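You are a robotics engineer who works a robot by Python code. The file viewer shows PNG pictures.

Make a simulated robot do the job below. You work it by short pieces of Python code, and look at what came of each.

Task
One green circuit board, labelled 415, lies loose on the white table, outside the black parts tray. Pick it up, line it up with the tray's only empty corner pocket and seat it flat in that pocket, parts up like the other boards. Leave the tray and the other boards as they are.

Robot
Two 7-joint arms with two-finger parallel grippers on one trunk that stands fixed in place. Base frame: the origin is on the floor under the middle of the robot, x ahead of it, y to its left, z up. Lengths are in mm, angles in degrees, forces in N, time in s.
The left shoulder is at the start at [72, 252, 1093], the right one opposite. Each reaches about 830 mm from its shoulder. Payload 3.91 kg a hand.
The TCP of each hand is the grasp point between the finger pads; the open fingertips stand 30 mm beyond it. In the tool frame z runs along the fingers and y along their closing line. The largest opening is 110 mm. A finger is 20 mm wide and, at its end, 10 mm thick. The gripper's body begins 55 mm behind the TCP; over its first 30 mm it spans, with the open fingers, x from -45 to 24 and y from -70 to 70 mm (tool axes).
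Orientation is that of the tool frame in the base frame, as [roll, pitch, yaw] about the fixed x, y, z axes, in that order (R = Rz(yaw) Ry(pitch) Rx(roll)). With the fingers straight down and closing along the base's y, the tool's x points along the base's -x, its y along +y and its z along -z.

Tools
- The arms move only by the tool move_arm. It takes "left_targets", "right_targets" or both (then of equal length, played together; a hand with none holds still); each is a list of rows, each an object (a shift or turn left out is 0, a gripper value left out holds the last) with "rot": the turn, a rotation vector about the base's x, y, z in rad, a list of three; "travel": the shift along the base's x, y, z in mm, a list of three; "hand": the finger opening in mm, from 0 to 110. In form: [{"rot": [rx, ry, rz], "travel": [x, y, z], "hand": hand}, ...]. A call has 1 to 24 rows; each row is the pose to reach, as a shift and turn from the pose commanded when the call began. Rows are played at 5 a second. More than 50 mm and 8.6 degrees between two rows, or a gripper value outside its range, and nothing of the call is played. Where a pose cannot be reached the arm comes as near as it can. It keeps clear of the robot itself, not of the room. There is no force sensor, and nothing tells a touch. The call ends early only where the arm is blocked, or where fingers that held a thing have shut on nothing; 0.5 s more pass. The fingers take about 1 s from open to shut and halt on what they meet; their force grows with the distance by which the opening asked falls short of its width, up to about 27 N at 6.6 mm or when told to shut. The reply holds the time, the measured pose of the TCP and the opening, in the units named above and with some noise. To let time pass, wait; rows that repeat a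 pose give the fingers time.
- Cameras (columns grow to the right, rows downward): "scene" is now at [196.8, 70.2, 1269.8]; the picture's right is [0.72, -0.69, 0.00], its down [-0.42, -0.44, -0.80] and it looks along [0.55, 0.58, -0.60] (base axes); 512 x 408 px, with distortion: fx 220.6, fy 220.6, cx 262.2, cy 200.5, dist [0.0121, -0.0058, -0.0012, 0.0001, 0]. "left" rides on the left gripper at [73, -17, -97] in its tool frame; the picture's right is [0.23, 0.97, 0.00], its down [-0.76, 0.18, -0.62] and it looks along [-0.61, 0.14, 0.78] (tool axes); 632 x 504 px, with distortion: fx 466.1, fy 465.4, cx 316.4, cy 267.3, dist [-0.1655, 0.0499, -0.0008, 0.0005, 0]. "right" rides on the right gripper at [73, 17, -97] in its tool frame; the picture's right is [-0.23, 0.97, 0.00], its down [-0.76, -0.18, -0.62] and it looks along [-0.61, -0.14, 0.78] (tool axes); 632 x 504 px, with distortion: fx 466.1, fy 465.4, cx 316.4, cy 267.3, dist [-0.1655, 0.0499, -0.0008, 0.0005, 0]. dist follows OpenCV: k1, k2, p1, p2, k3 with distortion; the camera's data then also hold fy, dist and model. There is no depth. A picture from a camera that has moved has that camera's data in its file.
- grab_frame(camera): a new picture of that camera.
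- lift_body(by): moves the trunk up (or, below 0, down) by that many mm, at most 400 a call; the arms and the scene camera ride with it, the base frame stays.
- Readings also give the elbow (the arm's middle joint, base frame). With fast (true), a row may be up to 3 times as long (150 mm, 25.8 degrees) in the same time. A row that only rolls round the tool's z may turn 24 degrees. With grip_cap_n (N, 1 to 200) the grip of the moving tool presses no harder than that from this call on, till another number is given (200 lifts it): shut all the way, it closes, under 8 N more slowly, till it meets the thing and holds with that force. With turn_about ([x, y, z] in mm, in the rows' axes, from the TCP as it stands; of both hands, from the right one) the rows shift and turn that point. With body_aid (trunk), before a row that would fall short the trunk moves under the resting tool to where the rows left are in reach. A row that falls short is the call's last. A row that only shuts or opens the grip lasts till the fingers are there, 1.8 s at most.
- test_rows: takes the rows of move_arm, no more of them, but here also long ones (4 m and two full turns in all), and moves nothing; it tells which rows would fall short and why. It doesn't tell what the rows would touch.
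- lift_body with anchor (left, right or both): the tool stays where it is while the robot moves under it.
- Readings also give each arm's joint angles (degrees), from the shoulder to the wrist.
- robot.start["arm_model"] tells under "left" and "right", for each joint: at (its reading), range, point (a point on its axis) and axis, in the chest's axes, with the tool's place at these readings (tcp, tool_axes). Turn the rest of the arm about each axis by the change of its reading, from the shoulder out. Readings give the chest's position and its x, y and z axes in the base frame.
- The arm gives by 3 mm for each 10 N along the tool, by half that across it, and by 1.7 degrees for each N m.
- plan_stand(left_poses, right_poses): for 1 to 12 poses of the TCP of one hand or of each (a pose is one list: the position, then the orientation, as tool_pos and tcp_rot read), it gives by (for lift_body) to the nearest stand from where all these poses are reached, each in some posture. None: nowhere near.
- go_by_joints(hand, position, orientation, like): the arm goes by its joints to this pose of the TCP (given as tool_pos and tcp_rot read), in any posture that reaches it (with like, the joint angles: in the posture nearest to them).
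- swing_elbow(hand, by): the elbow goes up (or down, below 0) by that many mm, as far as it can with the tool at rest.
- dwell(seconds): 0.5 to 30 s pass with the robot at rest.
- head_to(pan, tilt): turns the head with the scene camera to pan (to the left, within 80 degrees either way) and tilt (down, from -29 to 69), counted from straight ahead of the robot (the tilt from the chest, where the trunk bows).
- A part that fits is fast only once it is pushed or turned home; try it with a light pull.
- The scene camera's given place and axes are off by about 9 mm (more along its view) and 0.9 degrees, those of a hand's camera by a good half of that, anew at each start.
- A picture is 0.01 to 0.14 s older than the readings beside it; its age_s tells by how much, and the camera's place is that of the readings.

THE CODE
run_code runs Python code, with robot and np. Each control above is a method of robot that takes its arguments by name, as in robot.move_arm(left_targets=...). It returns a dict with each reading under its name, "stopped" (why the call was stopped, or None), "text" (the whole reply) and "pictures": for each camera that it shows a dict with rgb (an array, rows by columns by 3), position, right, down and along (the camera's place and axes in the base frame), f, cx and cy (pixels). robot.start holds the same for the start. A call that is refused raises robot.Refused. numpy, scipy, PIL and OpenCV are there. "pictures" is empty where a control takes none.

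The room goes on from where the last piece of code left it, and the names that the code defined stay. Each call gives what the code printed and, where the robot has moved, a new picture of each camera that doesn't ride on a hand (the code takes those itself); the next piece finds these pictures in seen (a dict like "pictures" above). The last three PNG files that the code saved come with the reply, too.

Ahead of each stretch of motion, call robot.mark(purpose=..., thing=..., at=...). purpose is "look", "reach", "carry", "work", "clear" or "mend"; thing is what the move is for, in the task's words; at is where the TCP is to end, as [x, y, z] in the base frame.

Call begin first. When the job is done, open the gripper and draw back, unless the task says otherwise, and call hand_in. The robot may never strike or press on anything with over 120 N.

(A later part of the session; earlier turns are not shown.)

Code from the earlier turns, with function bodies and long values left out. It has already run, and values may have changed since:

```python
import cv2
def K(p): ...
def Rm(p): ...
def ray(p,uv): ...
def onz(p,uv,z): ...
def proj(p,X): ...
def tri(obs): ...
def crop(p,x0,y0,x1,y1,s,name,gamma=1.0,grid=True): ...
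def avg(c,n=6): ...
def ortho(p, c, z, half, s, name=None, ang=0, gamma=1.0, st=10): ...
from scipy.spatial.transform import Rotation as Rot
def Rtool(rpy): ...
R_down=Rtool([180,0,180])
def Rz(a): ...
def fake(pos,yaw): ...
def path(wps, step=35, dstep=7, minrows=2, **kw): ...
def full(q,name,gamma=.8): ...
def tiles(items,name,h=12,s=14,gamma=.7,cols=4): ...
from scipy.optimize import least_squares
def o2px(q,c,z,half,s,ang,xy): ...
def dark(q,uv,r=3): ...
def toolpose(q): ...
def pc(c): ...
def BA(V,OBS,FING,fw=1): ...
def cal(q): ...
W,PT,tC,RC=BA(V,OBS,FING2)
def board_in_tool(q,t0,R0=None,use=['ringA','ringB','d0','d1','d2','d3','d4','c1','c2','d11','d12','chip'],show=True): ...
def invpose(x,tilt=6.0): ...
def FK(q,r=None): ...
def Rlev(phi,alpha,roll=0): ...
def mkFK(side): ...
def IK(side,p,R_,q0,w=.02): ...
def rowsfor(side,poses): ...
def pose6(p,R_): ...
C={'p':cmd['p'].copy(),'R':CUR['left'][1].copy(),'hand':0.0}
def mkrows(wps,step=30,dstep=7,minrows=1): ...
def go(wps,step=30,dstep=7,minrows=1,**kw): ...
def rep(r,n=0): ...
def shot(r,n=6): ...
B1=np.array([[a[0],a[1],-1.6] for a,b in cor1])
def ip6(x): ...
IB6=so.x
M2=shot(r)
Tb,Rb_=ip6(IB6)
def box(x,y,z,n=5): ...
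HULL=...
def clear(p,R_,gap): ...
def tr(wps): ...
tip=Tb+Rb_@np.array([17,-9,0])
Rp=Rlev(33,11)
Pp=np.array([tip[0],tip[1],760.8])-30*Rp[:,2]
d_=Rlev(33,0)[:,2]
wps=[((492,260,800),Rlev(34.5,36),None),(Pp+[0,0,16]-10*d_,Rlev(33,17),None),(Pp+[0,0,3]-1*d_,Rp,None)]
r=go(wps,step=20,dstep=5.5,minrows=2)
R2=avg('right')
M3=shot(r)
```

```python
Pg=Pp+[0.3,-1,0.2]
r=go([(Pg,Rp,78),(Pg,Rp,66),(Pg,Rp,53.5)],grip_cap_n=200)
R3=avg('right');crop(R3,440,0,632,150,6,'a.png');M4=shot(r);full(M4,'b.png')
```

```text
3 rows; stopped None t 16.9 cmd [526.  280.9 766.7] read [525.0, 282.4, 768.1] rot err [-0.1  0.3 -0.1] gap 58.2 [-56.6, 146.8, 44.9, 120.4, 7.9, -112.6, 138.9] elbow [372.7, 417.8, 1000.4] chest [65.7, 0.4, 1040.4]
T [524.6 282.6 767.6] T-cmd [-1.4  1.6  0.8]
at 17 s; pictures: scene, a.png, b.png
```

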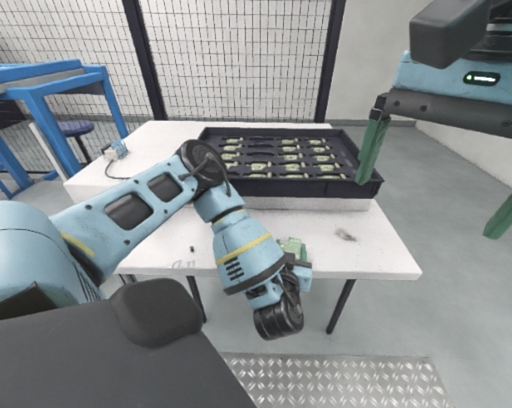

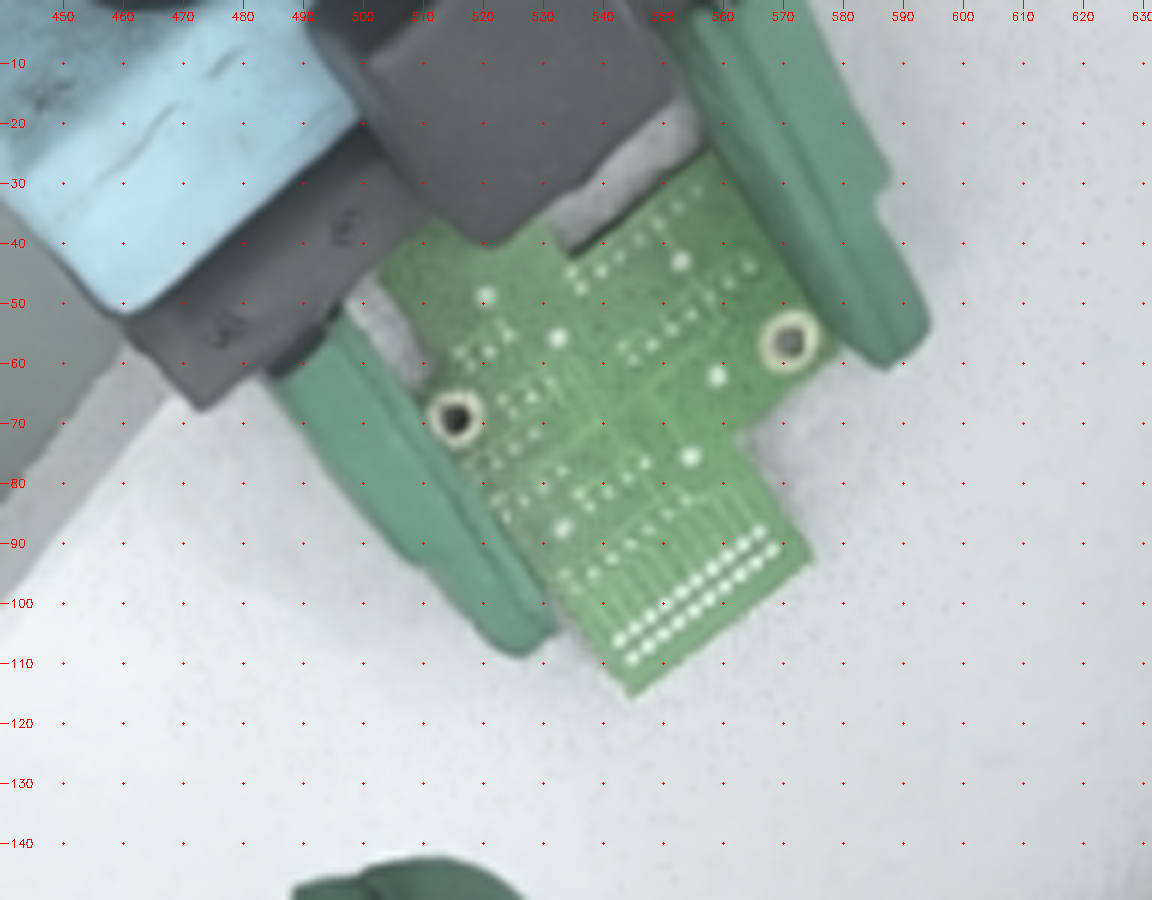

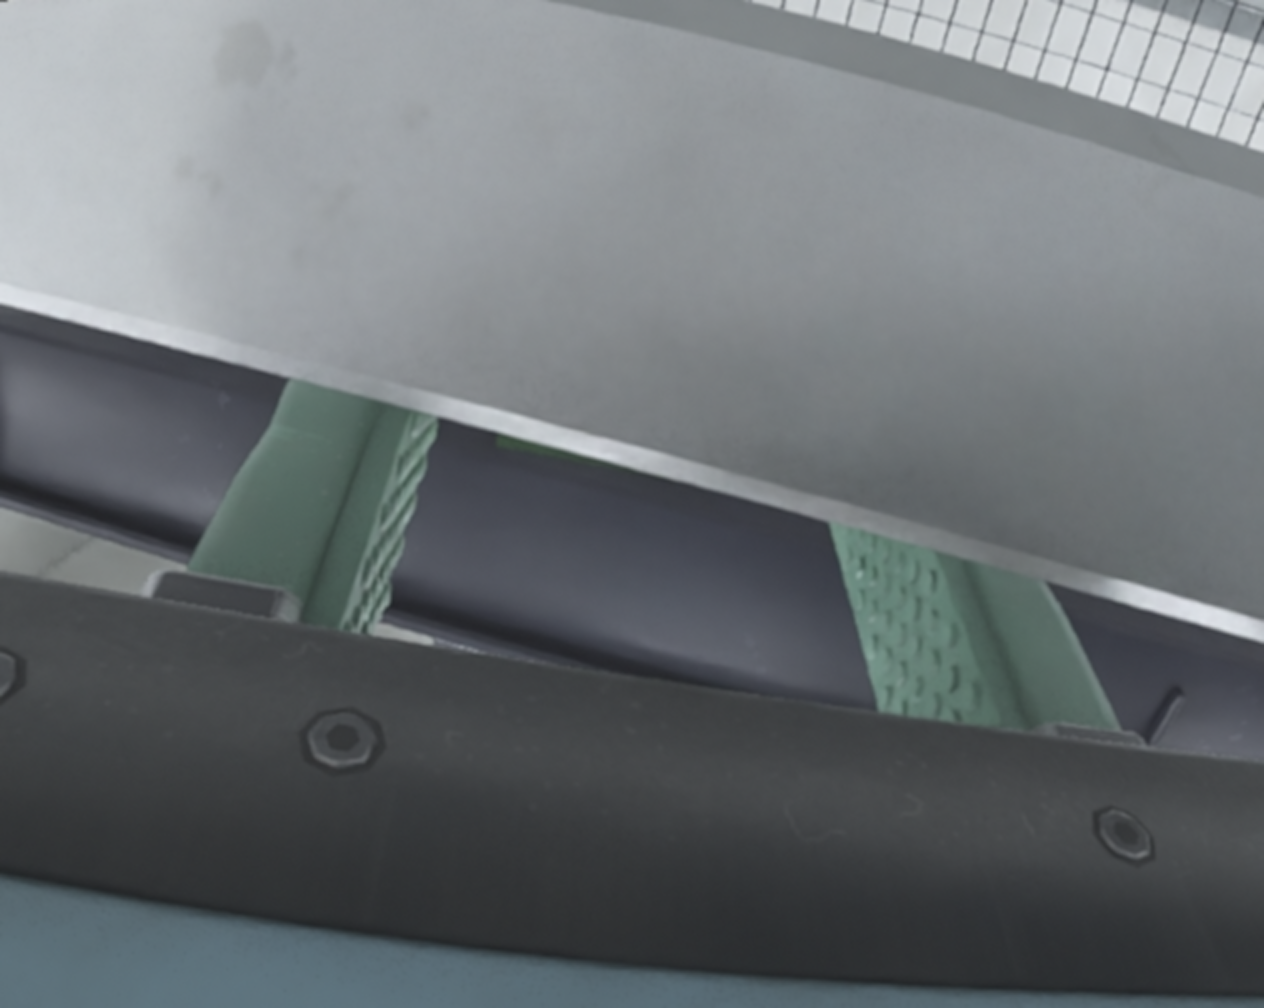

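```python
def attip(tp,R_): return np.array(tp,float)-30*R_[:,2]
tip0=Pg+30*Rp[:,2]
Ra=Rlev(33,14);Rb2=Rlev(32,23)
r=go([(attip(tip0+[0,0,5],Ra),Ra,None),(attip(tip0+[4,4,17],Rb2),Rb2,None)],step=8,dstep=3.5,minrows=2)
M5=shot(r,3);full(M5,'a.png',.6)
r=robot.dwell(seconds=1.5);rep(r)
M6=shot(r,3);full(M6,'b.png',.6)
R4=avg('right');crop(R4,440,0,632,170,6,'c.png')
```

```text
5 rows; stopped None t 18.3 cmd [531.3 286.3 789.7] read [531.0, 285.8, 789.3] rot err [-0.3  0.2  0. ] gap 58.2 [-50.1, 140.0, 49.6, 125.6, 17.5, -101.6, 132.6] elbow [352.6, 448.5, 1037.3] chest [65.7, 0.4, 1040.4]
T [530.1 286.8 789.4] T-cmd [-1.2  0.5 -0.3]
0 rows; stopped None t 19.8 cmd [531.3 286.3 789.7] read [531.1, 285.8, 789.1] rot err [-0.1  0.   0.3] gap 58.2 [-50.2, 140.0, 49.6, 125.5, 17.4, -101.7, 132.7] elbow [352.6, 448.5, 1037.3] chest [65.7, 0.4, 1040.4]
T [530.2 286.8 789.2] T-cmd [-1.1  0.5 -0.5]
at 20 s; pictures: scene, a.png, b.png, c.png
```

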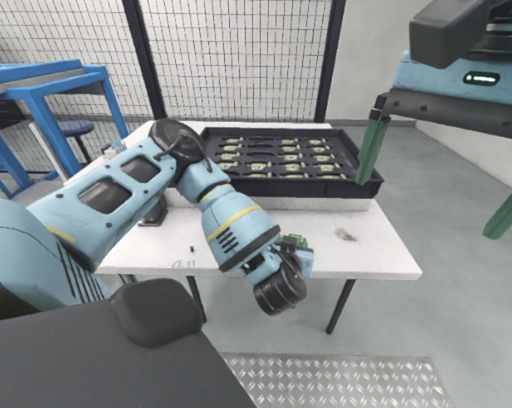

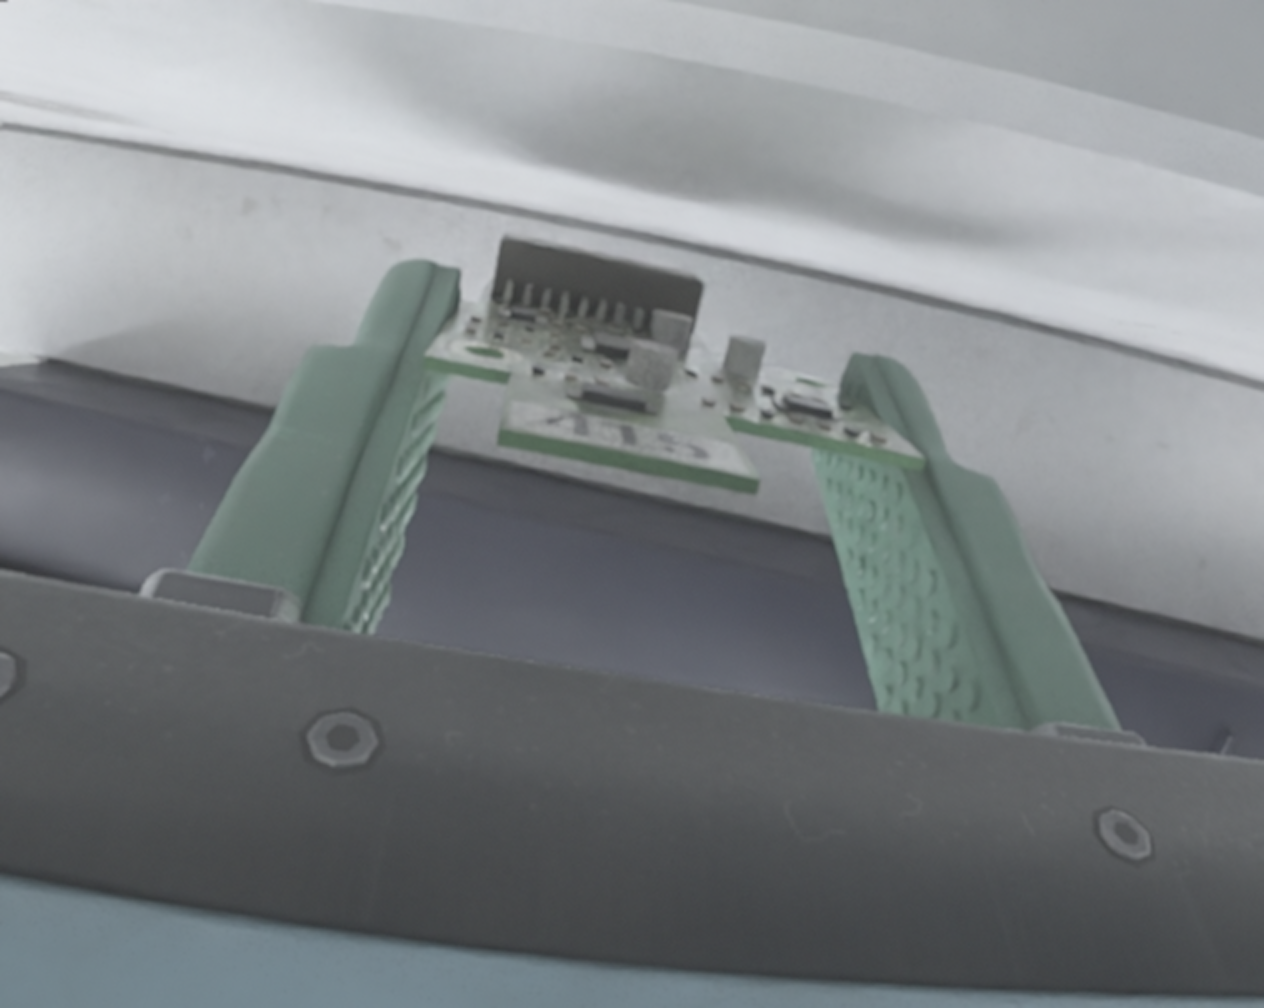

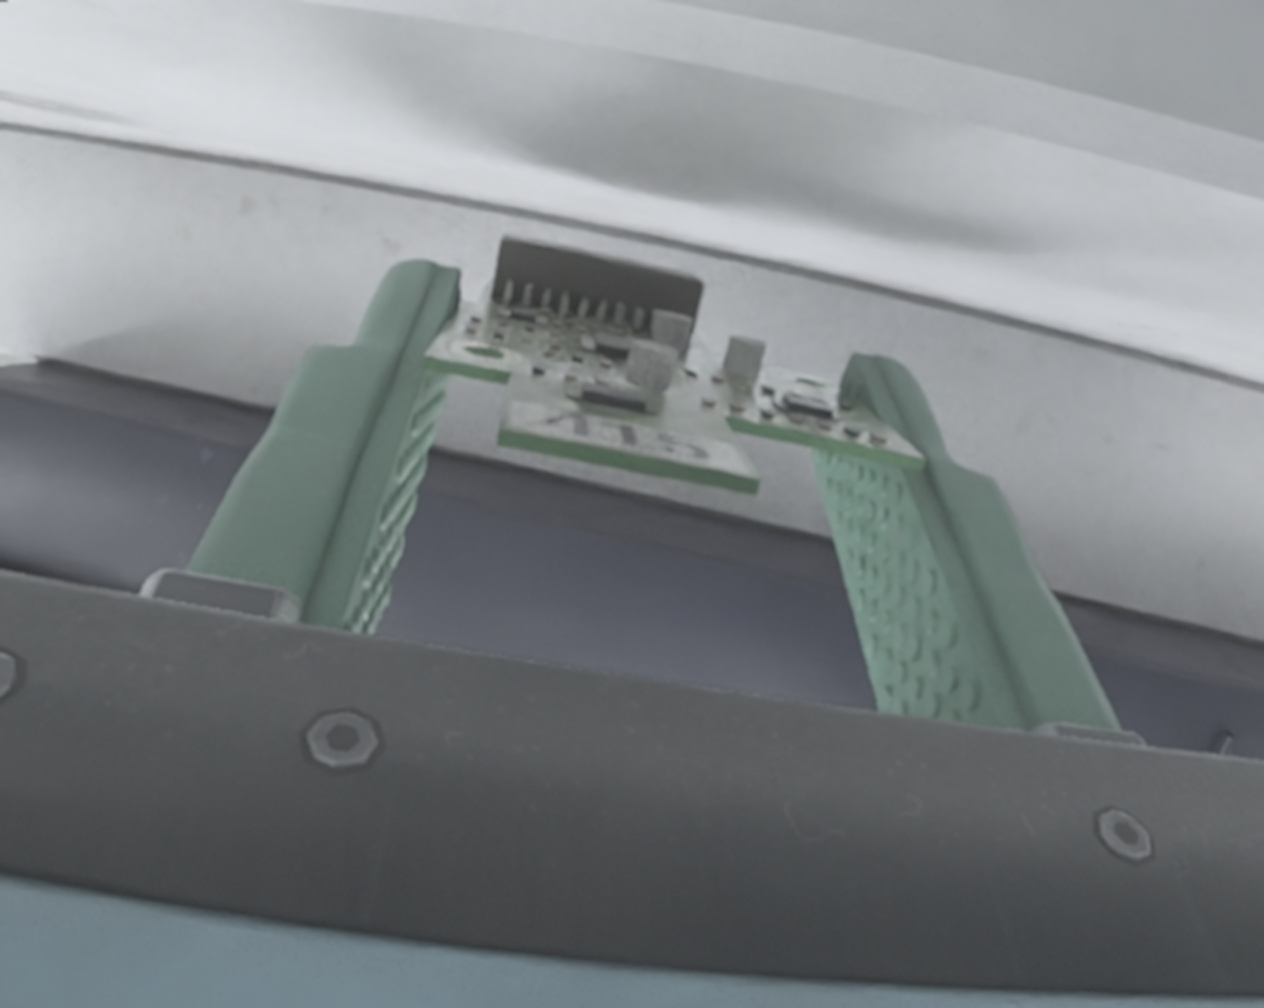

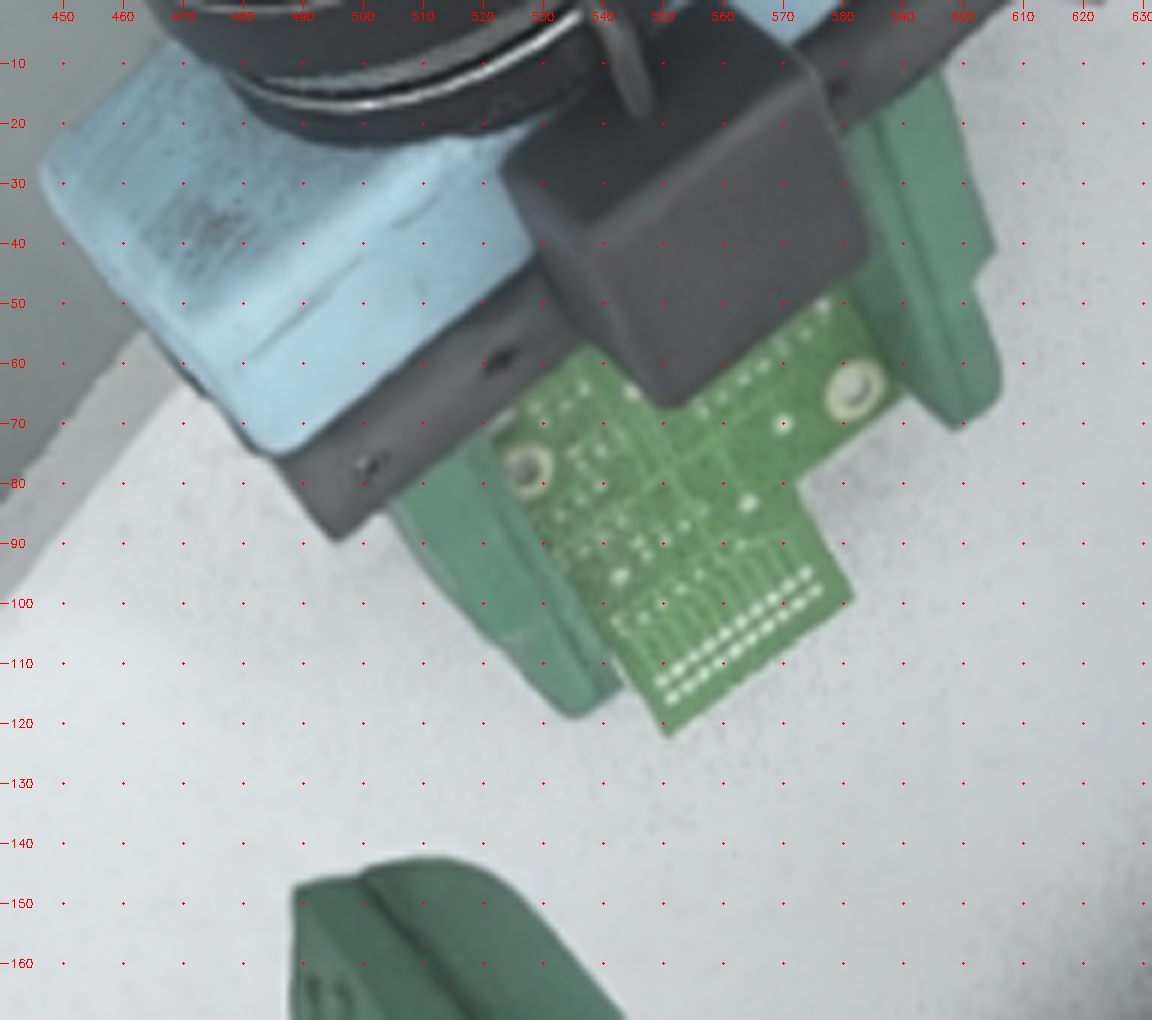

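```python
pp=[((-44,11,-1.6),(498,445)),((-44,-13,-1.6),(758,493)),((-44,11,0),(500,431)),((-44,-13,0),(760,480)),((-22,-38.5,0),(925,457)),((-22,-38.5,-1.6),(922,469)),((-22,20.5,0),(425,358)),((30,17,8.1),(501,236)),((30,-17,8.1),(704,279))]
A_=np.array([a for a,b in pp],float);U_=np.array([b for a,b in pp])/2-.25
Ri=M4['TR'].T@Rb_;ti=M4['TR'].T@(Tb-M4['T'])
def f(x): return (pc((A_@(Ri@Rot.from_rotvec(x[3:]).as_matrix()).T+x[:3]-tC)@RC)-U_).ravel()
so=least_squares(f,np.r_[ti,0,0,0]);print(ti,so.x[:3],np.degrees(so.x[3:]),so.fun.std())
th=so.x[:3];Rh=Ri@Rot.from_rotvec(so.x[3:]).as_matrix()
OUT=np.array([(-44,11),(-44,-13),(-22,-13),(-22,-38.5),(18,-38.5),(18,-18),(43.6,-18),(43.6,18),(18,18),(18,20.5),(-22,20.5),(-22,11)],float)
OUTb=np.c_[OUT,np.full(len(OUT),-1.6)]@Rh.T+th
g0=M5['rgb'][115:245,245:385].mean(2).astype(np.float32);g1=M6['rgb'][115:245,245:385].mean(2).astype(np.float32)
print('creep px',cv2.phaseCorrelate(g0[50:120,10:120],g1[50:120,10:120],cv2.createHanningWindow((110,70),cv2.CV_32F)))
HULL['body']=box((-25,25),(-57,57),(-125,-55),9);HULL['motor']=box((-45,-24),(-24,24),(-125,-55),7)
def info(p,R_,gap=58):
    X=OUTb@R_.T+p;dep=(X[:,0]+X[:,1]-743)*.7071;print(np.round(p),clear(np.array(p),R_,gap),'board z',X[:,2].min().round(1),X[:,2].max().round(1),'depth',dep.min().round(),dep.max().round())
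Rs=Rlev(29,9.5,180);tipS=np.array([540,309,761.5]);Ps=attip(tipS,Rs)
wpsRoll=[(attip(t_,Rlev(*a)),Rlev(*a),None) for t_,a in [((552,306,790),(30,24,15)),((548,309,801),(27,24,50)),((545,311,803),(25,24,95)),((543,311,799),(25,22,140)),((542,310,785),(27,17,172)),((541,309.5,774),(28.5,12,180))]]
for p,R_,h in wpsRoll+[(Ps,Rs,0)]: info(p,R_)
rows,_=mkrows(wpsRoll,dstep=8.4);print(len(rows))
wp2=wpsRoll+[(Ps,Rs,None),(Ps+[0,0,40],Rlev(29,25,180),None),((555,320,850),Rlev(29,70,140),None),((555,320,830),Rz(-61)@R_down,None),((555,320,783),Rz(-61)@R_down,None),((550,340,970),Rz(-80)@R_down,None),((555,544,970),Rz(-135)@R_down,None),((555,544,902),Rz(-135)@R_down,None)]
print(tr(wp2))
for yw in (-61,29,119): print(yw,clear(np.array([555,320,783.]),Rz(yw)@R_down,26))
```

```text
[  8.78488737 -10.14190927  15.1494081 ] [ 9.41391293 -8.92709285 14.68954105] [ 0.82228591 -2.05762681  0.41786801] 0.855998841233336
creep px ((-0.09011838982892328, 0.1610655705266808), 0.8415397458606296)
[528. 292. 802.] {'body': (38.7, 134), 'cam': (43.7, 212), 'wrist': (64.5, 190), 'motor': (89.8, 139), 'fing': (21.7, 70), 'carr': (45.1, 128)} board z 776.2 800.0 depth 17.0 109.0
[524. 297. 813.] {'body': (30.7, 133), 'cam': (30.8, 184), 'wrist': (67.0, 197), 'motor': (82.6, 149), 'fing': (17.5, 68), 'carr': (38.5, 126)} board z 773.4 828.8 depth 20.0 108.0
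[520. 299. 815.] {'body': (33.4, 132), 'cam': (62.0, 149), 'wrist': (70.7, 185), 'motor': (61.8, 162), 'fing': (16.4, 71), 'carr': (37.7, 127)} board z 767.2 846.1 depth 30.0 104.0
[518. 299. 810.] {'body': (28.8, 149), 'cam': (108.5, 142), 'wrist': (67.0, 198), 'motor': (34.3, 174), 'fing': (18.4, 83), 'carr': (37.3, 143)} board z 770.3 840.1 depth 37.0 100.0
[516. 297. 794.] {'body': (28.3, 145), 'cam': (110.2, 154), 'wrist': (58.5, 203), 'motor': (13.7, 169), 'fing': (20.0, 77), 'carr': (35.9, 138)} board z 770.2 821.1 depth 29.0 107.0
[515. 295. 780.] {'body': (16.9, 151), 'cam': (93.7, 167), 'wrist': (55.9, 213), 'motor': (4.5, 170), 'fing': (13.9, 79), 'carr': (24.8, 142)} board z 764.7 805.4 depth 24.0 108.0
[514. 295. 766.] {'body': (0.6, 154), 'cam': (75.5, 172), 'wrist': (58.2, 218), 'motor': (2.8, 171), 'fing': (1.3, 81), 'carr': (9.1, 145)} board z 753.3 790.6 depth 22.0 107.0
25
every row is in reach
-61 {'body': (87.7, 13), 'cam': (112.9, 48), 'wrist': (157.7, 13), 'motor': (87.7, 58), 'fing': (2.7, 50), 'carr': (73.7, 41)}
29 {'body': (87.7, 35), 'cam': (112.9, 123), 'wrist': (157.7, 13), 'motor': (87.7, 25), 'fing': (2.7, 59), 'carr': (73.7, 53)}
119 {'body': (87.7, 13), 'cam': (112.9, 50), 'wrist': (157.7, 13), 'motor': (87.7, 39), 'fing': (2.7, 50), 'carr': (73.7, 41)}
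at 20 s; pictures: scene
```

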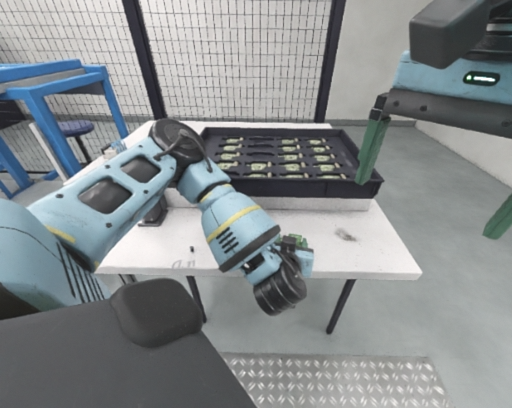

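```python
wpsRoll=[(attip(t_,Rlev(*a)),Rlev(*a),None) for t_,a in [((552,306,790),(30,24,15)),((548,309,801),(27,24,48)),((545,311,803),(25,24,96)),((541,310,799),(25,22,138)),((538,308,787),(27,18,170)),((536.5,306.5,773),(28.5,14,180))]]
Rs=Rlev(29,13,180);tipS=np.array([536,306,760.8]);Ps=attip(tipS,Rs)
for p,R_,h in wpsRoll[-2:]+[(Ps,Rs,0)]: info(p,R_)
robot.mark(purpose='mend',thing='green circuit board 415',at=[float(v) for v in Ps])
r=go(wpsRoll,dstep=8.45)
M7=shot(r,4);full(M7,'a.png',.7)
R5=avg('right');crop(R5,420,0,632,170,5,'c.png')
```

```text
[513. 295. 796.] {'body': (30.1, 149), 'cam': (112.9, 156), 'wrist': (63.3, 206), 'motor': (16.9, 174), 'fing': (20.9, 82), 'carr': (37.8, 143)} board z 771.0 824.0 depth 26.0 102.0
[511. 293. 780.] {'body': (19.0, 154), 'cam': (97.1, 169), 'wrist': (60.2, 216), 'motor': (9.8, 175), 'fing': (13.0, 84), 'carr': (26.3, 147)} board z 762.8 806.2 depth 20.0 102.0
[510. 292. 768.] {'body': (5.3, 156), 'cam': (82.7, 172), 'wrist': (61.4, 219), 'motor': (8.2, 176), 'fing': (0.8, 85), 'carr': (12.8, 149)} board z 751.0 793.1 depth 19.0 101.0
24 rows; stopped None t 25.1 cmd [510.9 292.6 780.3] read [508.7, 292.3, 781.4] rot err [-0.1 -0.3 -0.1] gap 57.9 [-51.7, 142.3, 40.6, 127.7, 4.9, -108.8, -41.4] elbow [357.9, 437.8, 1026.9] chest [65.6, 0.5, 1040.6]
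T [509.2 292.8 782. ] T-cmd [-1.7  0.2  1.8]
at 25 s; pictures: scene, a.png, c.png
```

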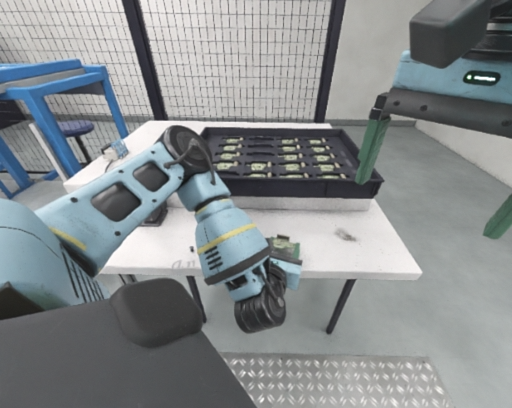

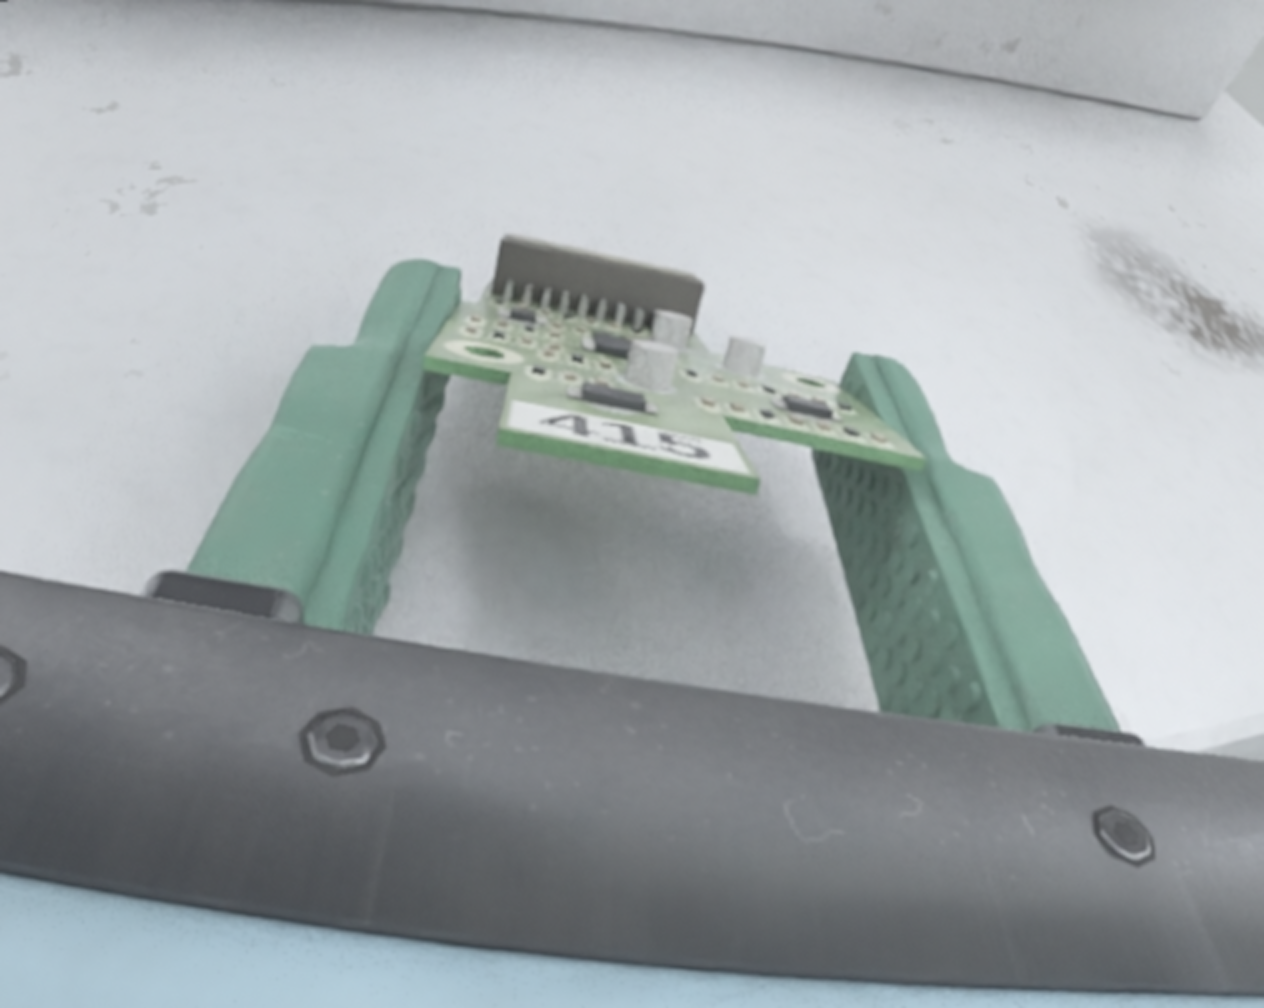

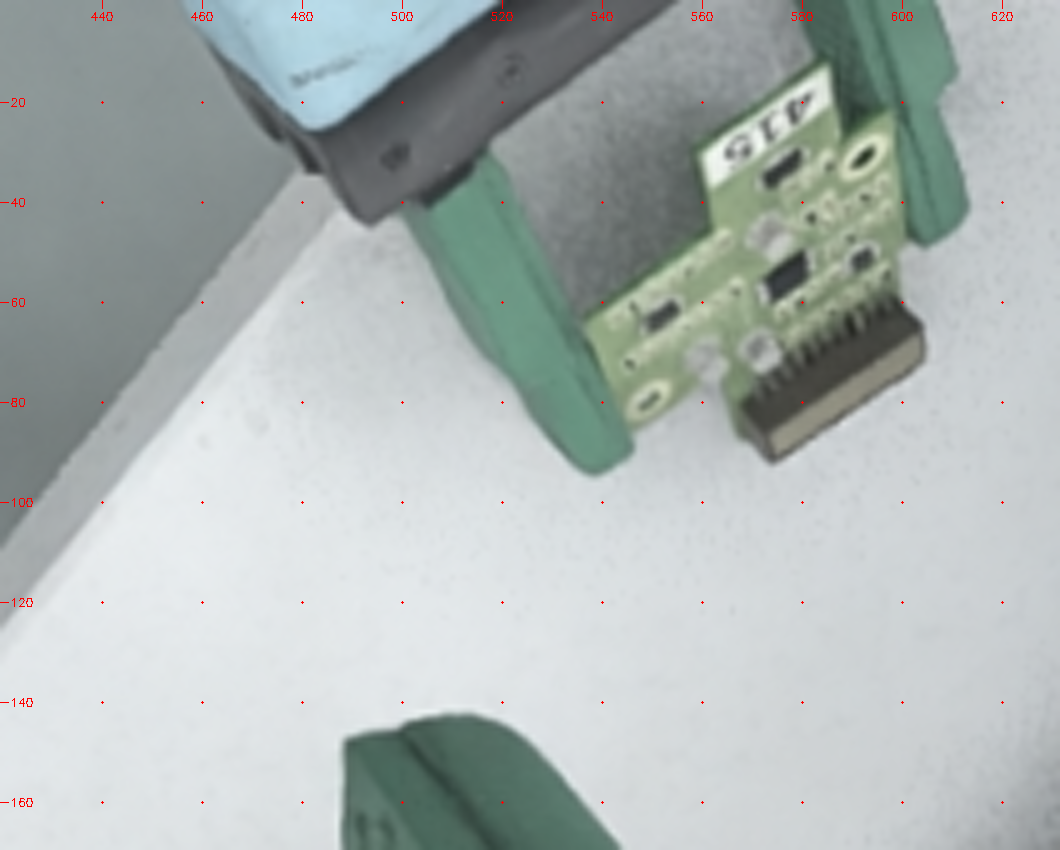

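```python
Pq=Ps+[0.5,0,-0.8]
r=go([(Pq+[0,0,6],Rs,None),(Pq+[0,0,2],Rs,None),(Pq,Rs,None),(Pq,Rs,None),(Pq,Rs,66),(Pq,Rs,76)])
M8=shot(r,4);full(M8,'a.png',.7)
R6=avg('right');crop(R6,420,0,632,170,5,'c.png')
ortho(M8,(535,300),752.2,60,8,'b.png',ang=29);
```

```text
6 rows; stopped None t 26.7 cmd [510.9 291.8 766.7] read [508.9, 292.7, 768.4] rot err [ 0.1 -0.1  0.1] gap 76.3 [-53.9, 143.8, 40.4, 125.6, 4.6, -110.1, -40.2] elbow [363.6, 434.6, 1016.0] chest [65.6, 0.4, 1040.6]
T [509.2 292.3 768.9] T-cmd [-1.7  0.5  2.2]
at 27 s; pictures: scene, a.png, c.png, b.png
```

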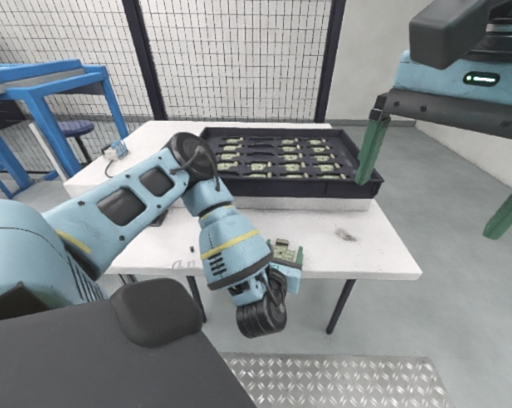

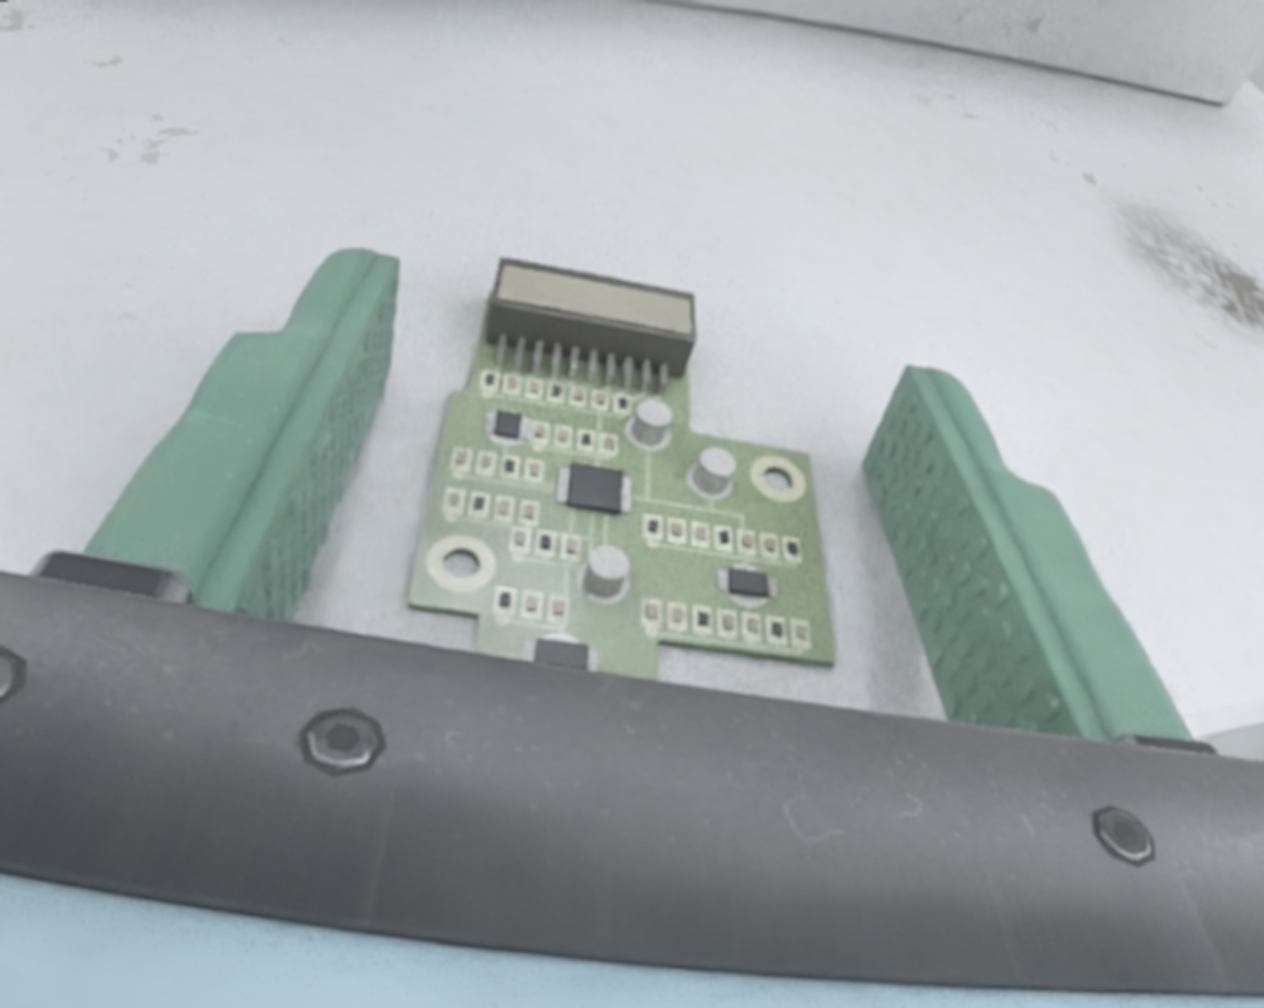

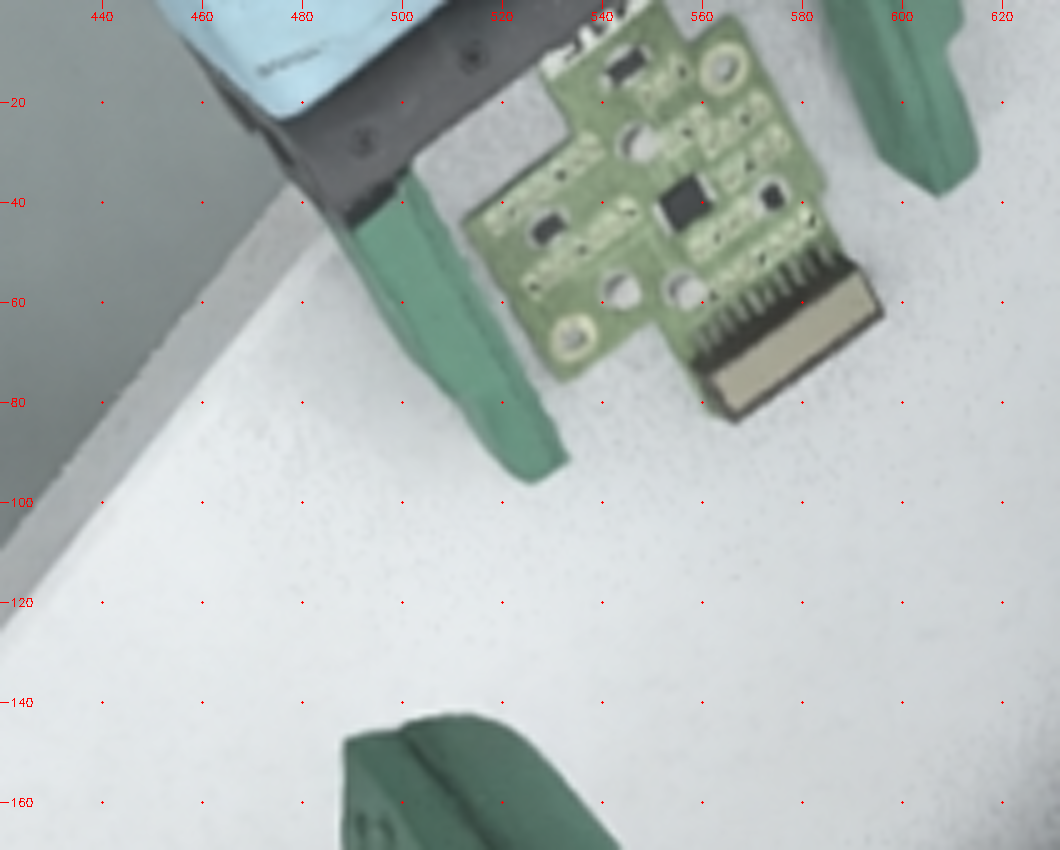

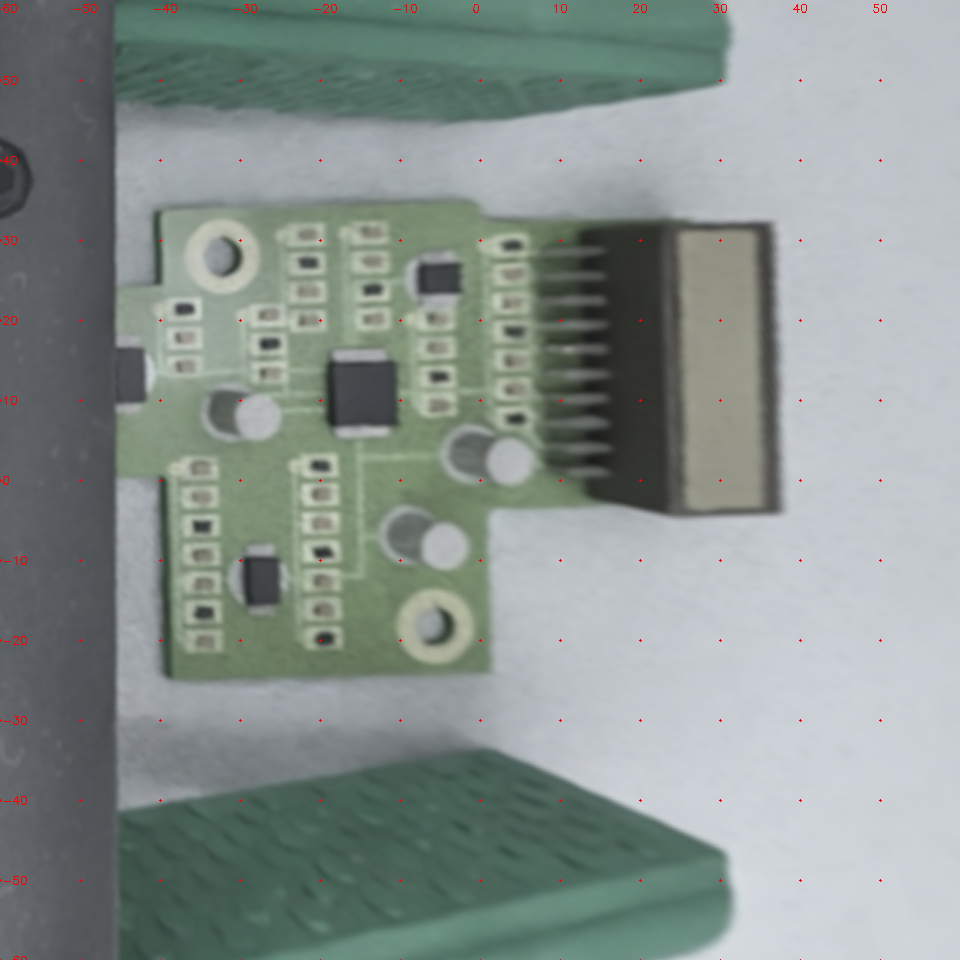

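```python
Rg=M8['TR'].T@Rz(30.4);tg=M8['TR'].T@(np.array([543.3,321.5,760.6])-M8['T'])
ALL=['ringA','ringB','d0','d1','d2','d3','d4','d5','d6','d7','c1','c2','d11','d12','chip']
t_,R_=board_in_tool(M8,tg,Rg,use=ALL)
K2=M8['T']+M8['TR']@t_;e=Rot.from_matrix(M8['TR']@R_).as_euler('xyz',degrees=True);print(K2,e)
phi=e[2]
Rv=Rlev(phi,90,90)
wps=[(attip((535,306,785),Rlev(29,19,180)),Rlev(29,19,180),None),(attip((537,312,805),Rlev(29,50,150)),Rlev(29,50,150),50),(attip((541,319,797),Rlev(30,80,105)),Rlev(30,80,105),None),(attip((K2[0],K2[1],775),Rv),Rv,24)]
rows,_=mkrows(wps,step=15,dstep=8);print(len(rows))
m={}
for row in rows:
    c=clear(C['p']+row['travel'],Rot.from_rotvec(row['rot']).as_matrix()@C['R'],76)
    for k,v in c.items(): m[k]=np.minimum(m.get(k,v),v)
print(m)
assert min(v[1] for v in m.values())>10 and abs(phi-30.4)<2
robot.mark(purpose='mend',thing='green circuit board 415',at=[float(K2[0]),float(K2[1]),785])
r=go(wps,step=15,dstep=8)
N1=shot(r);full(N1,'a.png')
t_,R_=board_in_tool(N1,N1['TR'].T@(K2-N1['T']),N1['TR'].T@Rz(phi),use=ALL,show=False)
def showb(q,t_,R_): print('in tool',np.round(t_,2),'rot',np.round(Rot.from_matrix((R_down.T@Rz(90)).T@R_).as_rotvec(degrees=True),2),'base',np.round(q['T']+q['TR']@t_,1),np.round(Rot.from_matrix(q['TR']@R_).as_euler('xyz',degrees=True),2))
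showb(N1,t_,R_)
```

```text
['d1', 'd2', 'd3', 'd4', 'd11', 'chip'] rms 0.17 t [ 1.22 -8.66 45.22] rot vs ideal (board axes) [ 59.78  59.54 -73.46]
[543.76319083 321.43943014 759.96835012] [-0.66315534  0.31972312 30.2046426 ]
18
{'body': array([21.6, 20. ]), 'cam': array([101.,  57.]), 'wrist': array([64.9, 25. ]), 'motor': array([12.1, 65. ]), 'fing': array([12.6, 33. ]), 'carr': array([28.3, 24. ])}
18 rows; stopped None t 30.7 cmd [543.8 321.4 805. ] read [542.5, 320.9, 806.0] rot err [0.1 0.3 0.4] gap 23.9 [-48.6, 125.8, 74.7, 97.8, 93.0, -80.3, -16.7] elbow [299.0, 505.8, 1046.0] chest [65.8, 0.4, 1040.1]
T [542.5 321.9 806.9] T-cmd [-1.3  0.5  1.9]
in tool [-0.8   1.19 46.34] rot [-0.01  0.21  0.4 ] base [543.7 321.8 760.6] [ 0.11  0.39 31.  ]
at 31 s; pictures: scene, a.png
```

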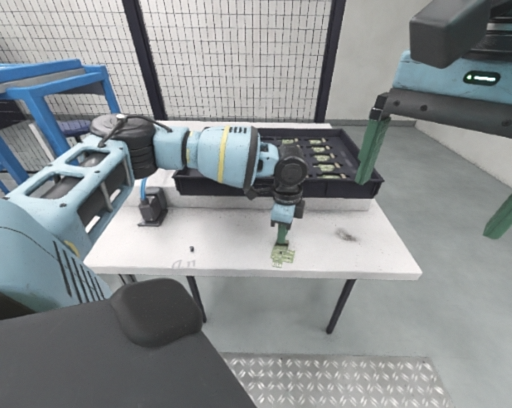

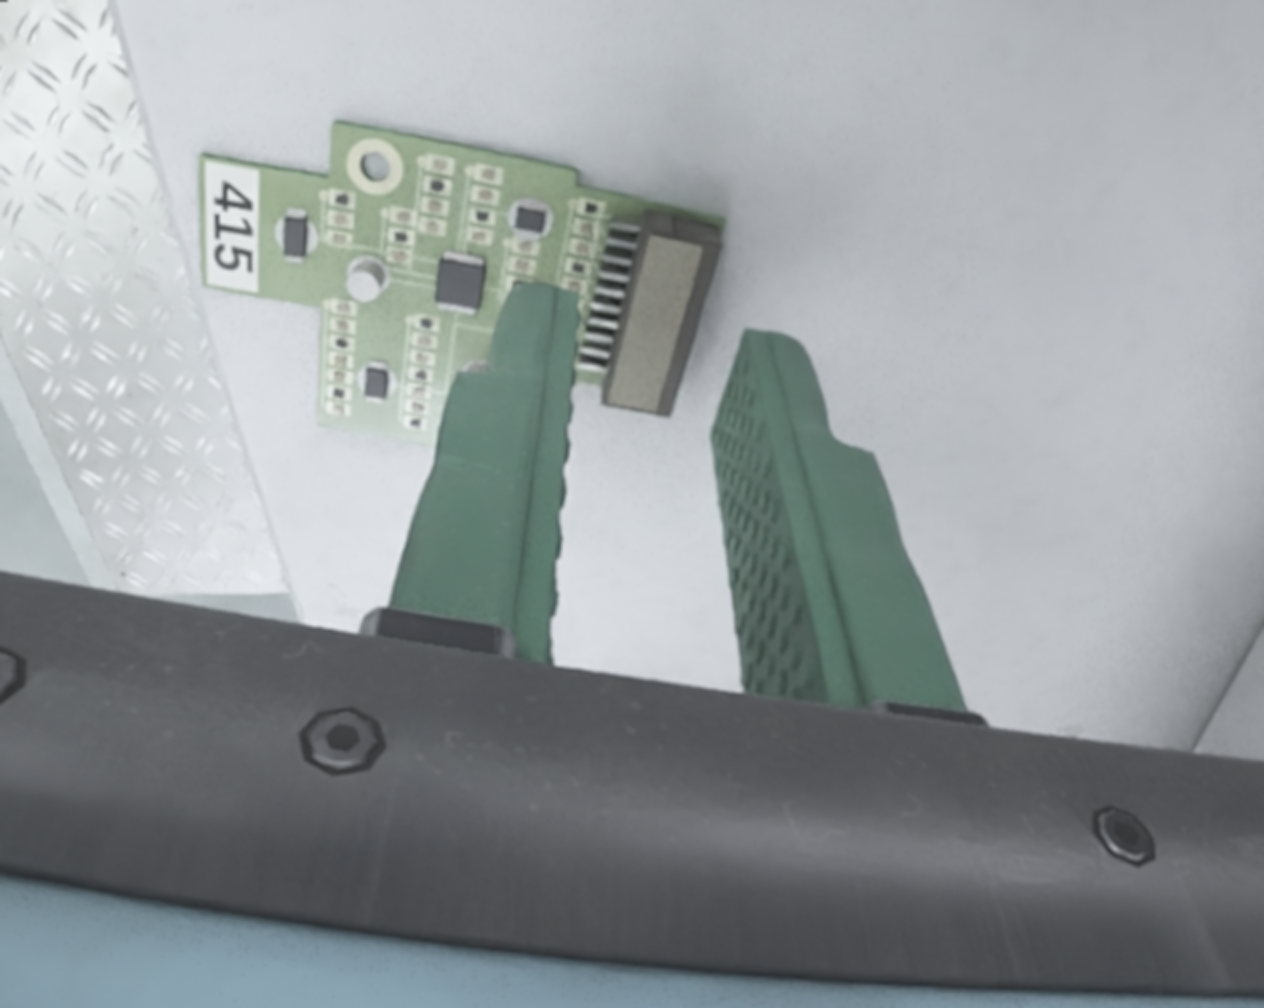

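```python
K2=N1['T']+N1['TR']@t_
Rv=Rlev(phi+.4,90,90)
Pn=C['p']+Rv@np.array([2.2,2.2,21.3])
r=go([(Pn+[0,0,9],Rv,20),(Pn+[0,0,3],Rv,None),(Pn,Rv,None)],step=8)
N2=shot(r);full(N2,'a.png')
t_,R_=board_in_tool(N2,np.array([-3,-1.,25]),R_,use=ALL,show=False);showb(N2,t_,R_)
```

```text
4 rows; stopped None t 32.0 cmd [544.5 324.5 783.7] read [543.3, 324.8, 784.3] rot err [ 0.2  0.2 -0.1] gap 19.5 [-48.7, 126.7, 70.7, 96.6, 92.8, -76.3, -17.3] elbow [304.5, 501.8, 1046.8] chest [65.7, 0.2, 1040.4]
T [544.8 325.6 784.9] T-cmd [0.3 1.2 1.2]
in tool [-1.76 -1.76 24.45] rot [-0.71  0.22  0.34] base [544.1 323.3 760.4] [-0.49  0.31 30.91]
at 32 s; pictures: scene, a.png
```

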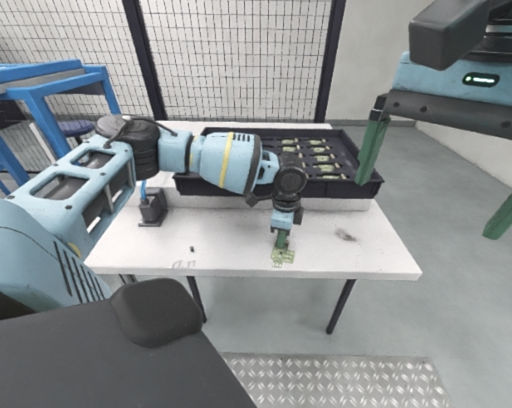

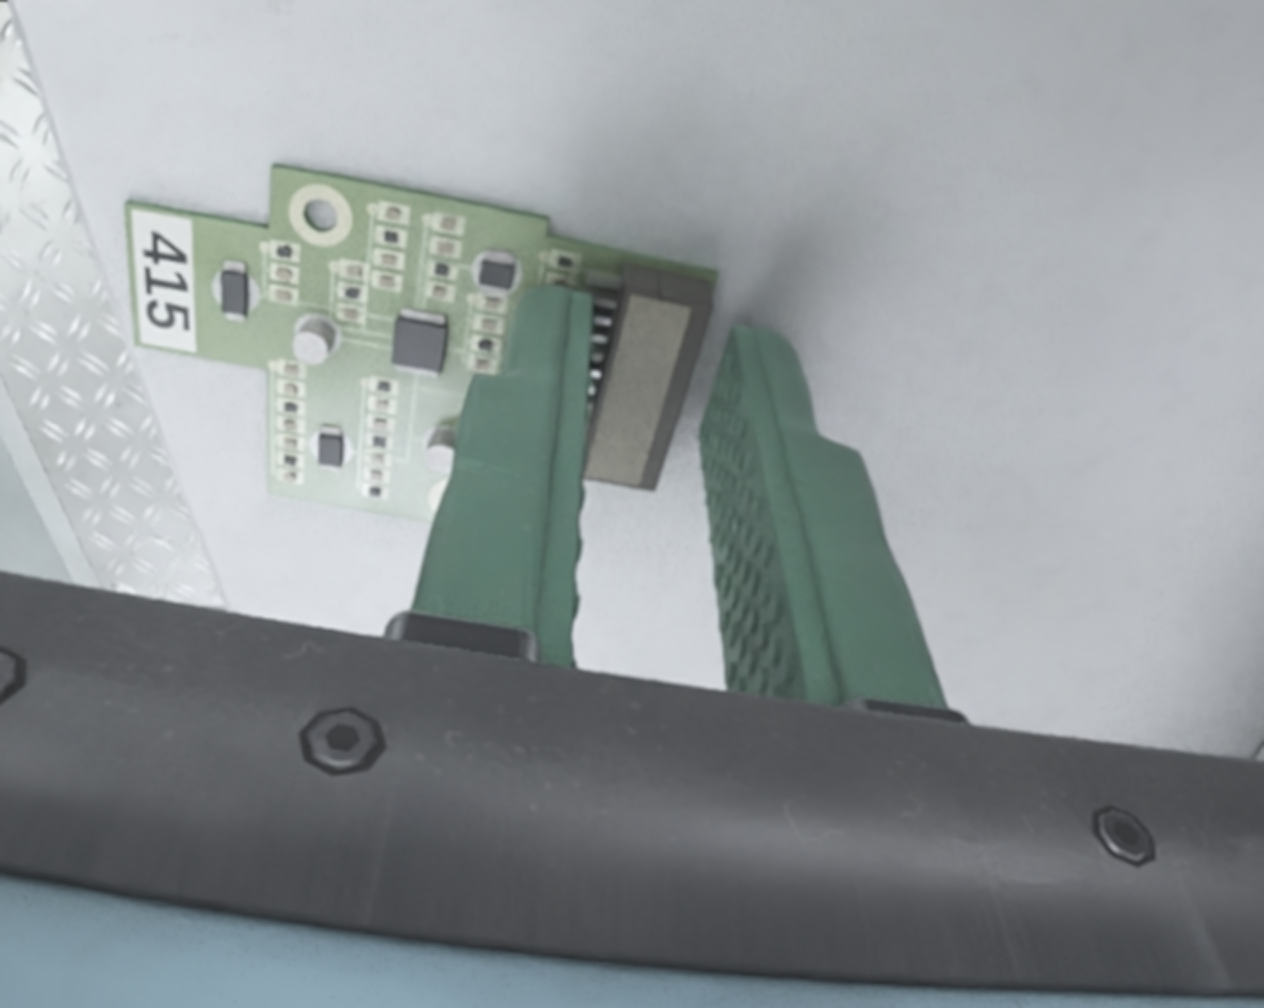

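```python
r=go([(C['p'],None,6.5)])
N3=shot(r,4);t_,R_=board_in_tool(N3,t_+[0,.6,0],R_,use=ALL,show=False);showb(N3,t_,R_)
r=go([(C['p']+[0,0,6],None,None)],minrows=2)
N4=shot(r,3);full(N4,'a.png');t_,R_=board_in_tool(N4,t_,R_,use=ALL,show=False);showb(N4,t_,R_)
r=robot.dwell(seconds=1.5);rep(r)
N5=shot(r,3);full(N5,'b.png');t_,R_=board_in_tool(N5,t_,R_,use=ALL,show=False);showb(N5,t_,R_)
```

```text
1 rows; stopped None t 32.7 cmd [544.5 324.5 783.7] read [544.2, 325.3, 783.8] rot err [ 0.2  0.3 -0.1] gap 12.1 [-48.6, 126.7, 70.8, 96.5, 93.0, -76.4, -17.4] elbow [304.5, 501.8, 1046.8] chest [65.7, 0.3, 1040.3]
T [544.2 326.2 784.7] T-cmd [-0.4  1.7  1. ]
in tool [-1.74 -1.31 25.28] rot [-1.23  0.04  0.5 ] base [543.8 324.  759.4] [-1.05  0.23 31.05]
2 rows; stopped None t 33.5 cmd [544.5 324.5 789.7] read [542.7, 324.8, 792.1] rot err [ 0.2  0.3 -0.1] gap 12.1 [-47.9, 126.4, 70.8, 96.8, 93.3, -77.0, -17.4] elbow [302.5, 505.3, 1050.1] chest [65.7, 0.3, 1040.3]
T [543.8 325.6 792.1] T-cmd [-0.7  1.1  2.4]
in tool [-1.73 -1.31 25.2 ] rot [-1.15 -0.01  0.5 ] base [543.4 323.4 766.9] [-0.93  0.18 31.06]
0 rows; stopped None t 35.0 cmd [544.5 324.5 789.7] read [542.7, 324.7, 792.0] rot err [ 0.2  0.3 -0.1] gap 12.1 [-48.0, 126.5, 70.8, 96.8, 93.4, -77.0, -17.4] elbow [302.5, 505.3, 1050.1] chest [65.7, 0.3, 1040.3]
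T [543.9 325.5 792. ] T-cmd [-0.7  1.   2.3]
in tool [-1.66 -1.32 25.04] rot [-1.06 -0.14  0.58] base [543.4 323.4 767. ] [-0.85  0.05 31.13]
at 35 s; pictures: scene, a.png, b.png
```

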